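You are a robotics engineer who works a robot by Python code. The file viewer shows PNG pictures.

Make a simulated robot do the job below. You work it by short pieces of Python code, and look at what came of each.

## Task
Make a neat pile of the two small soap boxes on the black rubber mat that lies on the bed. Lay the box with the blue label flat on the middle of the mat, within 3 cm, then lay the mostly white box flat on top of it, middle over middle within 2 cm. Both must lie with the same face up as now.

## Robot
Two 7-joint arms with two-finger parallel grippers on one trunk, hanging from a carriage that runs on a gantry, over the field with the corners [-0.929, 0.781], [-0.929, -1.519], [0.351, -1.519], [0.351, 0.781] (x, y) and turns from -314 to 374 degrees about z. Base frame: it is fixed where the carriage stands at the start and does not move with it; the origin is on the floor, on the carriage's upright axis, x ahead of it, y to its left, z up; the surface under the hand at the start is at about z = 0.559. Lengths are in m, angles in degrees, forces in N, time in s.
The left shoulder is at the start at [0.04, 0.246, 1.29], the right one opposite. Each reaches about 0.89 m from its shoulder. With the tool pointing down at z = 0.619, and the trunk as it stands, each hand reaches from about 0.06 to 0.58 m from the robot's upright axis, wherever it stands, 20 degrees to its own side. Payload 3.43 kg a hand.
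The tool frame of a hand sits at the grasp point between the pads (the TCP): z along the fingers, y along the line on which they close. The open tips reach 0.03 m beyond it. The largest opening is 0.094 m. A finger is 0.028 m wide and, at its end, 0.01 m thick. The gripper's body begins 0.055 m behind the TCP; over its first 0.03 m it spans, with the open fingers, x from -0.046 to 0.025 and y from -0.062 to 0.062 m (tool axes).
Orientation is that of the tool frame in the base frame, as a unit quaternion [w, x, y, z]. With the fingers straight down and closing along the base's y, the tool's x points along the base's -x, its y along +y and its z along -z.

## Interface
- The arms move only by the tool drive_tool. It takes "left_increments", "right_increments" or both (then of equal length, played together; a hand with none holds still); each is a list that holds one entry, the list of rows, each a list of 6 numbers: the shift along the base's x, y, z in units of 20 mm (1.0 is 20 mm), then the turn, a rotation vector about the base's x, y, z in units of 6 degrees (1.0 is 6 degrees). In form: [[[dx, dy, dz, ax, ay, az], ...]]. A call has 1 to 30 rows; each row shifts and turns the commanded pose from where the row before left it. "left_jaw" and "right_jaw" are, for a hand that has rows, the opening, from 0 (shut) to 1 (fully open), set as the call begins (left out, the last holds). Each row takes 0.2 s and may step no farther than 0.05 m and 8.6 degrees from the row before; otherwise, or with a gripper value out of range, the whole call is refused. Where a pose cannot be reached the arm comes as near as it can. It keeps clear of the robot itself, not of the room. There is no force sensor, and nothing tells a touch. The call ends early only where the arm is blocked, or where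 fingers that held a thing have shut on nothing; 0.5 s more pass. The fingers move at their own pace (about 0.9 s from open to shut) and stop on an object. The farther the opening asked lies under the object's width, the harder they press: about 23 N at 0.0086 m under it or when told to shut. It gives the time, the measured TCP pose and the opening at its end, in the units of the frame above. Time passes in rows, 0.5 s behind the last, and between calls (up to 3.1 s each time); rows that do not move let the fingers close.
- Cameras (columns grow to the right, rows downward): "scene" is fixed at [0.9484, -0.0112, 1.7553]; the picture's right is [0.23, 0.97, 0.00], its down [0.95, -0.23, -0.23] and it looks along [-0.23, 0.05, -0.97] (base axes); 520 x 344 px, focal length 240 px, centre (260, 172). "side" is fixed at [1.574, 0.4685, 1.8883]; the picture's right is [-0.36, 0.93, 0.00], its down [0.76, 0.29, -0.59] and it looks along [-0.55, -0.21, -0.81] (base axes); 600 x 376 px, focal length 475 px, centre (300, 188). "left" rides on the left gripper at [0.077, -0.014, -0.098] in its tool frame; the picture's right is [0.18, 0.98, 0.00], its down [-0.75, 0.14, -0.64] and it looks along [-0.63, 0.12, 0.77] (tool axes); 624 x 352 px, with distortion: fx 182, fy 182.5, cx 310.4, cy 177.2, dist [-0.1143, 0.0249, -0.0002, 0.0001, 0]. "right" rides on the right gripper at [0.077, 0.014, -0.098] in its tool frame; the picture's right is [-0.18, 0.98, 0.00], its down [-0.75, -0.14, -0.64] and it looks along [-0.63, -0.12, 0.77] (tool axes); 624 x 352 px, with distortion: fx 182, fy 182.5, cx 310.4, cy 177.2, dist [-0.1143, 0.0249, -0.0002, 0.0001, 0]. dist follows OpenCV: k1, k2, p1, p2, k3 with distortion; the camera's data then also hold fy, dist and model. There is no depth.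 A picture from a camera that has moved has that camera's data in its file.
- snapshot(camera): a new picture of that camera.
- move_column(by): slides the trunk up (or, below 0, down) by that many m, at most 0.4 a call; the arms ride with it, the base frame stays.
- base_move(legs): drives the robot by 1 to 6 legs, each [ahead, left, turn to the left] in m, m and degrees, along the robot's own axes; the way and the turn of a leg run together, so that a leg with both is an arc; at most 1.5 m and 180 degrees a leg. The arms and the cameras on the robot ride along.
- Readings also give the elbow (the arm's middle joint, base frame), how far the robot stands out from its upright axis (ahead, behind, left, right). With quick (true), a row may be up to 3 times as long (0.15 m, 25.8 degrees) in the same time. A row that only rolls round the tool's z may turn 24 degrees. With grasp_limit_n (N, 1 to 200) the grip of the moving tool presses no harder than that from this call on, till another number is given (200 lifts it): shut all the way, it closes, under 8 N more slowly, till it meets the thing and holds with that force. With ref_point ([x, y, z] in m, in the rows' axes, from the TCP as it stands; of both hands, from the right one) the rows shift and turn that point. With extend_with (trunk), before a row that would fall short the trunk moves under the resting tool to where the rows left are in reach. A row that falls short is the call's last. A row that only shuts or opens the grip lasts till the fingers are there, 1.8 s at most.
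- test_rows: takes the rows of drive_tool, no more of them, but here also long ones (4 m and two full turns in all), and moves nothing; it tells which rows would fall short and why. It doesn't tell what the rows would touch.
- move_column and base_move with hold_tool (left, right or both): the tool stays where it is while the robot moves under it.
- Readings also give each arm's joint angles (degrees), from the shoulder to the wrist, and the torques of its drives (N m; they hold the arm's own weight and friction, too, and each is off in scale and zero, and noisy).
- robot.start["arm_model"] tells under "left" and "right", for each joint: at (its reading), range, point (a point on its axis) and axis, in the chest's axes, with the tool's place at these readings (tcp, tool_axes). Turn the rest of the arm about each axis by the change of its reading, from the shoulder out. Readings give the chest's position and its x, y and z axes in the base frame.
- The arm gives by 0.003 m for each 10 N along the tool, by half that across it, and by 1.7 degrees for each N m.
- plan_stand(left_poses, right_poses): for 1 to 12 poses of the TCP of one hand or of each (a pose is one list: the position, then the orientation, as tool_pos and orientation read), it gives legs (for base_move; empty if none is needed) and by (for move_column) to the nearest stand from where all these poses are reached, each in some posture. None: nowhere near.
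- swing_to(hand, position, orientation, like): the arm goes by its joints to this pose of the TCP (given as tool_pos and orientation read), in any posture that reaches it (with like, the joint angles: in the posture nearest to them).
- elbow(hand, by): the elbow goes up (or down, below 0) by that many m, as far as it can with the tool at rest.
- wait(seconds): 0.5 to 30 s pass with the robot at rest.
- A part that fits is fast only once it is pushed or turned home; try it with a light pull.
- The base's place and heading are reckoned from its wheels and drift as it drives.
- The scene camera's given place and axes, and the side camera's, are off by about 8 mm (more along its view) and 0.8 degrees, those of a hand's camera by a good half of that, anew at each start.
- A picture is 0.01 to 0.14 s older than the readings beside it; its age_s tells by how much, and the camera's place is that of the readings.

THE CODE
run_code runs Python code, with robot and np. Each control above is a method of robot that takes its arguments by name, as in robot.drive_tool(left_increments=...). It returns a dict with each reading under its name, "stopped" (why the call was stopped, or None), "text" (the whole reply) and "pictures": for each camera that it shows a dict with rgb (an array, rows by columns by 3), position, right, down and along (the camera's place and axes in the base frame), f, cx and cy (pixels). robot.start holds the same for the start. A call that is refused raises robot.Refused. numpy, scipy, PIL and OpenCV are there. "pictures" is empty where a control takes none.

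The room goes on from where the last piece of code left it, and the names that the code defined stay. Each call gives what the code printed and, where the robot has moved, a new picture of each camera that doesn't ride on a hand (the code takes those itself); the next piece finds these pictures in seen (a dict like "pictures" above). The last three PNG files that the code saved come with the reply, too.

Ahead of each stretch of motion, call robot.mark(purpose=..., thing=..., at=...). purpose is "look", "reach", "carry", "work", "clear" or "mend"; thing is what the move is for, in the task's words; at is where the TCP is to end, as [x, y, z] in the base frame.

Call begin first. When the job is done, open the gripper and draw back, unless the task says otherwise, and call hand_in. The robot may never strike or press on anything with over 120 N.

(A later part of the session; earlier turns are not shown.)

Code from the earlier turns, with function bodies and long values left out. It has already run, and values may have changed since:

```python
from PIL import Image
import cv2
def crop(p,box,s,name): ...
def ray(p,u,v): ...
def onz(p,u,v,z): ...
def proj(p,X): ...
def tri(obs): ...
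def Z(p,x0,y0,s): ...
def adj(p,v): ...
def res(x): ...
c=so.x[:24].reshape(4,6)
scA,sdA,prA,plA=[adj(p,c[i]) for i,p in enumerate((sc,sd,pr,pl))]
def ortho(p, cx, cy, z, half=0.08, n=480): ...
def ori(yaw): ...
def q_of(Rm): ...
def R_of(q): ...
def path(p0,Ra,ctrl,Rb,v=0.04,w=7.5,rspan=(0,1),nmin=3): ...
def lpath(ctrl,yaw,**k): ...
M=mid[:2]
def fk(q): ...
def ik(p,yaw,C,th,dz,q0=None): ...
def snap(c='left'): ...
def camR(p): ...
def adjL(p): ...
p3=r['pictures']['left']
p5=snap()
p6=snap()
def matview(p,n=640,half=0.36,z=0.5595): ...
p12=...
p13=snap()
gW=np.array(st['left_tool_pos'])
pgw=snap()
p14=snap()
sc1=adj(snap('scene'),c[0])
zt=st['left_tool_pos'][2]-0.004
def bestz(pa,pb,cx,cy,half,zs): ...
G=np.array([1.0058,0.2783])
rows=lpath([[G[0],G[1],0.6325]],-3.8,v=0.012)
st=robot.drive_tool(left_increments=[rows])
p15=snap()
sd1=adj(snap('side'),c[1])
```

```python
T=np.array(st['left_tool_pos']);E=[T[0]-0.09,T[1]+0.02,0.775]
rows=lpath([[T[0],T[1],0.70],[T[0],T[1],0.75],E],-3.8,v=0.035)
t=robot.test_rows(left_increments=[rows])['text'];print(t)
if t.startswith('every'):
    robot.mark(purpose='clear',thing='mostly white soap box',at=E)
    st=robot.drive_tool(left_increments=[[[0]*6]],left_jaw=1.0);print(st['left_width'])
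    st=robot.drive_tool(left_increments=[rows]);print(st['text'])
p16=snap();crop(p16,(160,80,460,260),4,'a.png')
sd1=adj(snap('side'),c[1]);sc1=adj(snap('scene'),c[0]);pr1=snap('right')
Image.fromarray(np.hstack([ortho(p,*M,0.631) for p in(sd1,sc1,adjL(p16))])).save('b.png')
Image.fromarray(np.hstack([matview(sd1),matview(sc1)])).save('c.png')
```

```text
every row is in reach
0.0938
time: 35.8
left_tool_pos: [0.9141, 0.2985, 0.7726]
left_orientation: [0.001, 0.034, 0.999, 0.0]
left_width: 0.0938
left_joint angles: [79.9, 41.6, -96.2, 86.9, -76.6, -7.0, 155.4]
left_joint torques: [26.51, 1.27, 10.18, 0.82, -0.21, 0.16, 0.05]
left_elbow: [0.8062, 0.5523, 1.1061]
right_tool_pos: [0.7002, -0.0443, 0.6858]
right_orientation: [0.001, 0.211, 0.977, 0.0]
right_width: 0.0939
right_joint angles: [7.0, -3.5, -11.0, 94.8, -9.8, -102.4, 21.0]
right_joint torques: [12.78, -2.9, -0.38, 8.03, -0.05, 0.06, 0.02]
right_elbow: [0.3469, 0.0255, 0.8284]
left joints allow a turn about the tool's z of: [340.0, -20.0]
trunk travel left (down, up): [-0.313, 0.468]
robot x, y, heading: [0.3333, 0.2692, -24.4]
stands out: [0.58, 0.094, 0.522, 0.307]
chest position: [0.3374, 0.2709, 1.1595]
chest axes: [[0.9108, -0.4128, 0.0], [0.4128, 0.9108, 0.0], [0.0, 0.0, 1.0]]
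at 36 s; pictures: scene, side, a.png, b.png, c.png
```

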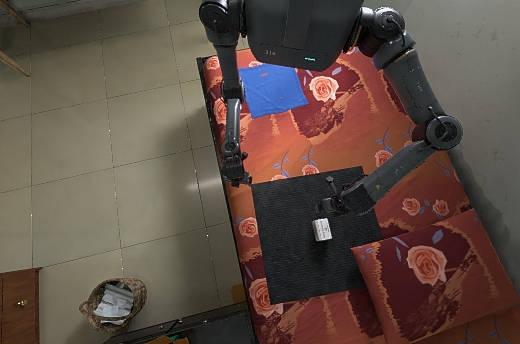

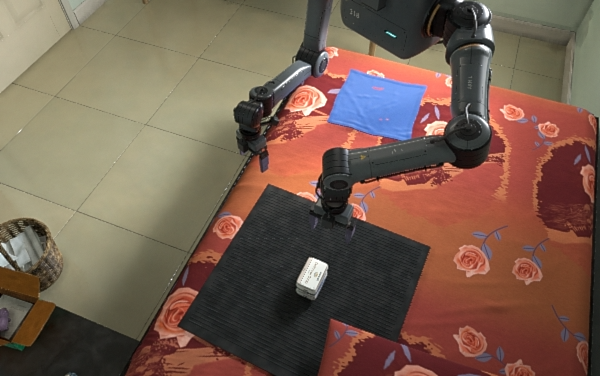

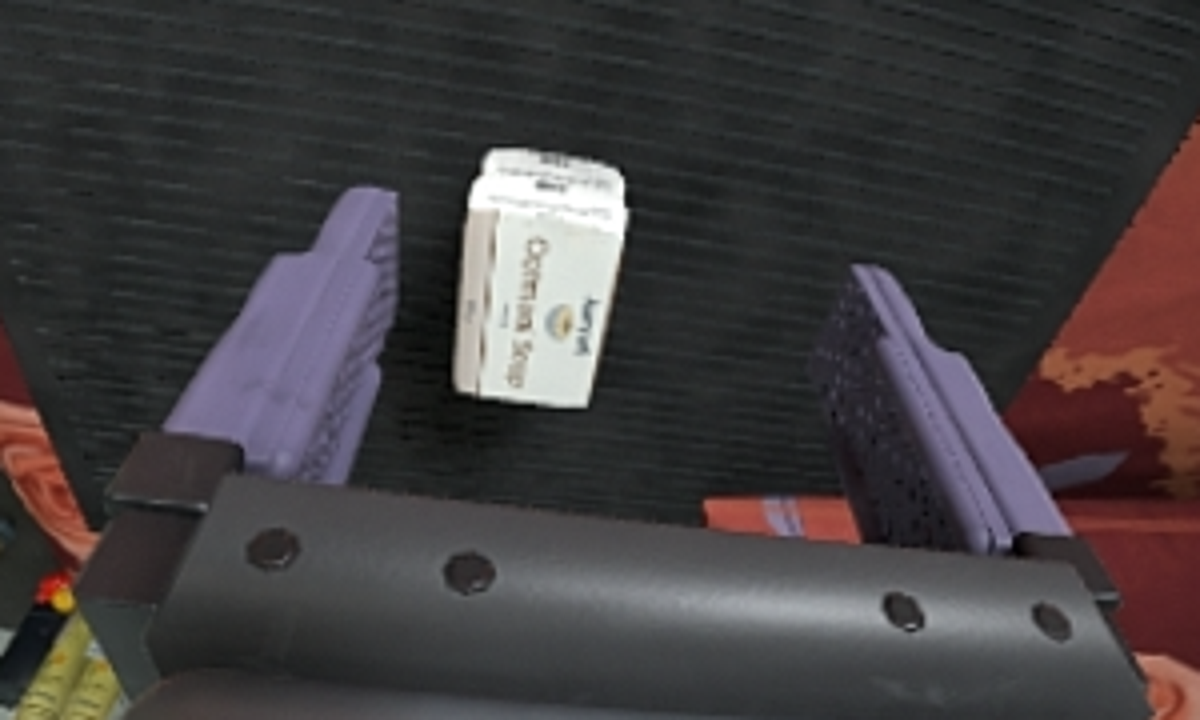

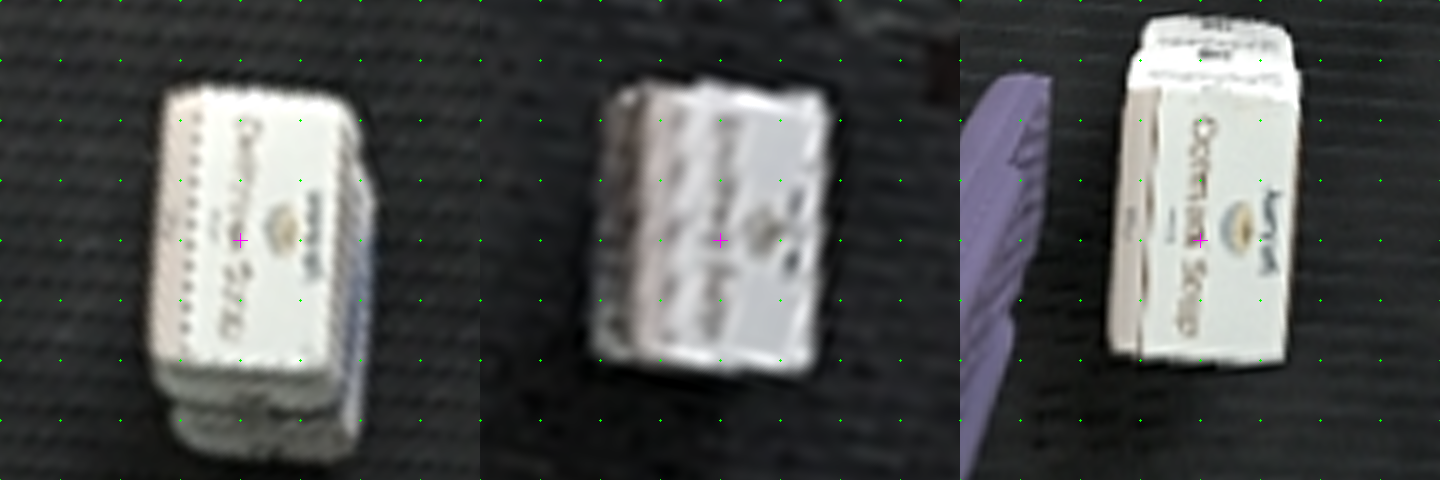

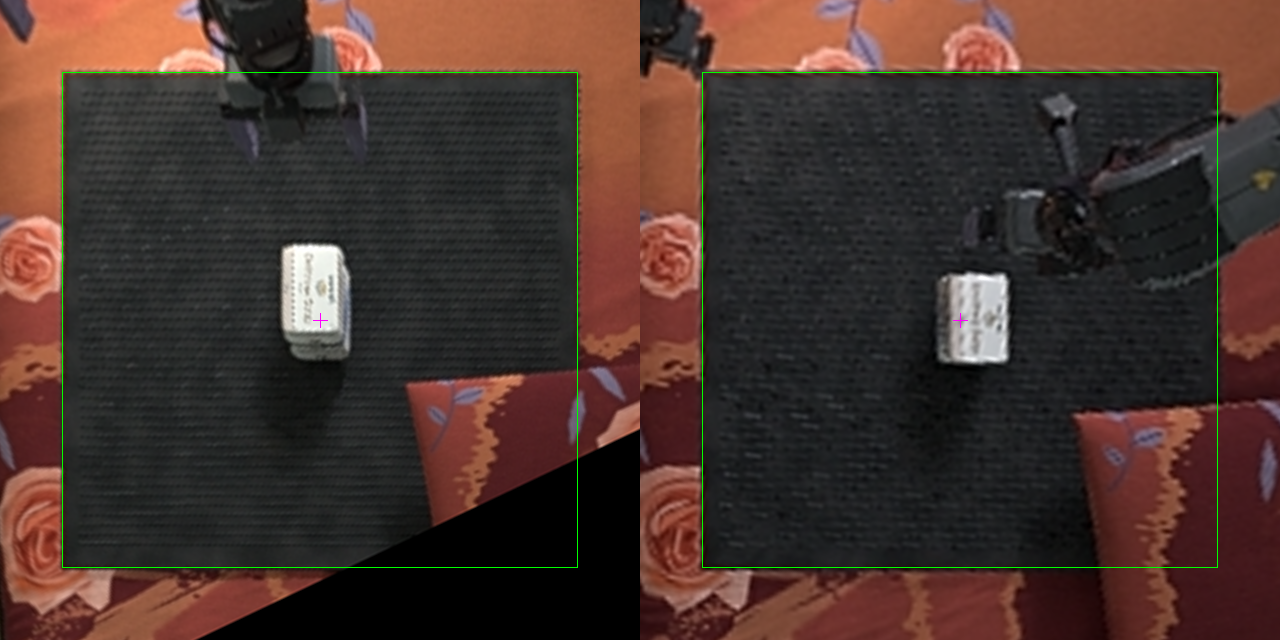

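Request:
hand_in()

```text
Handed in.
```

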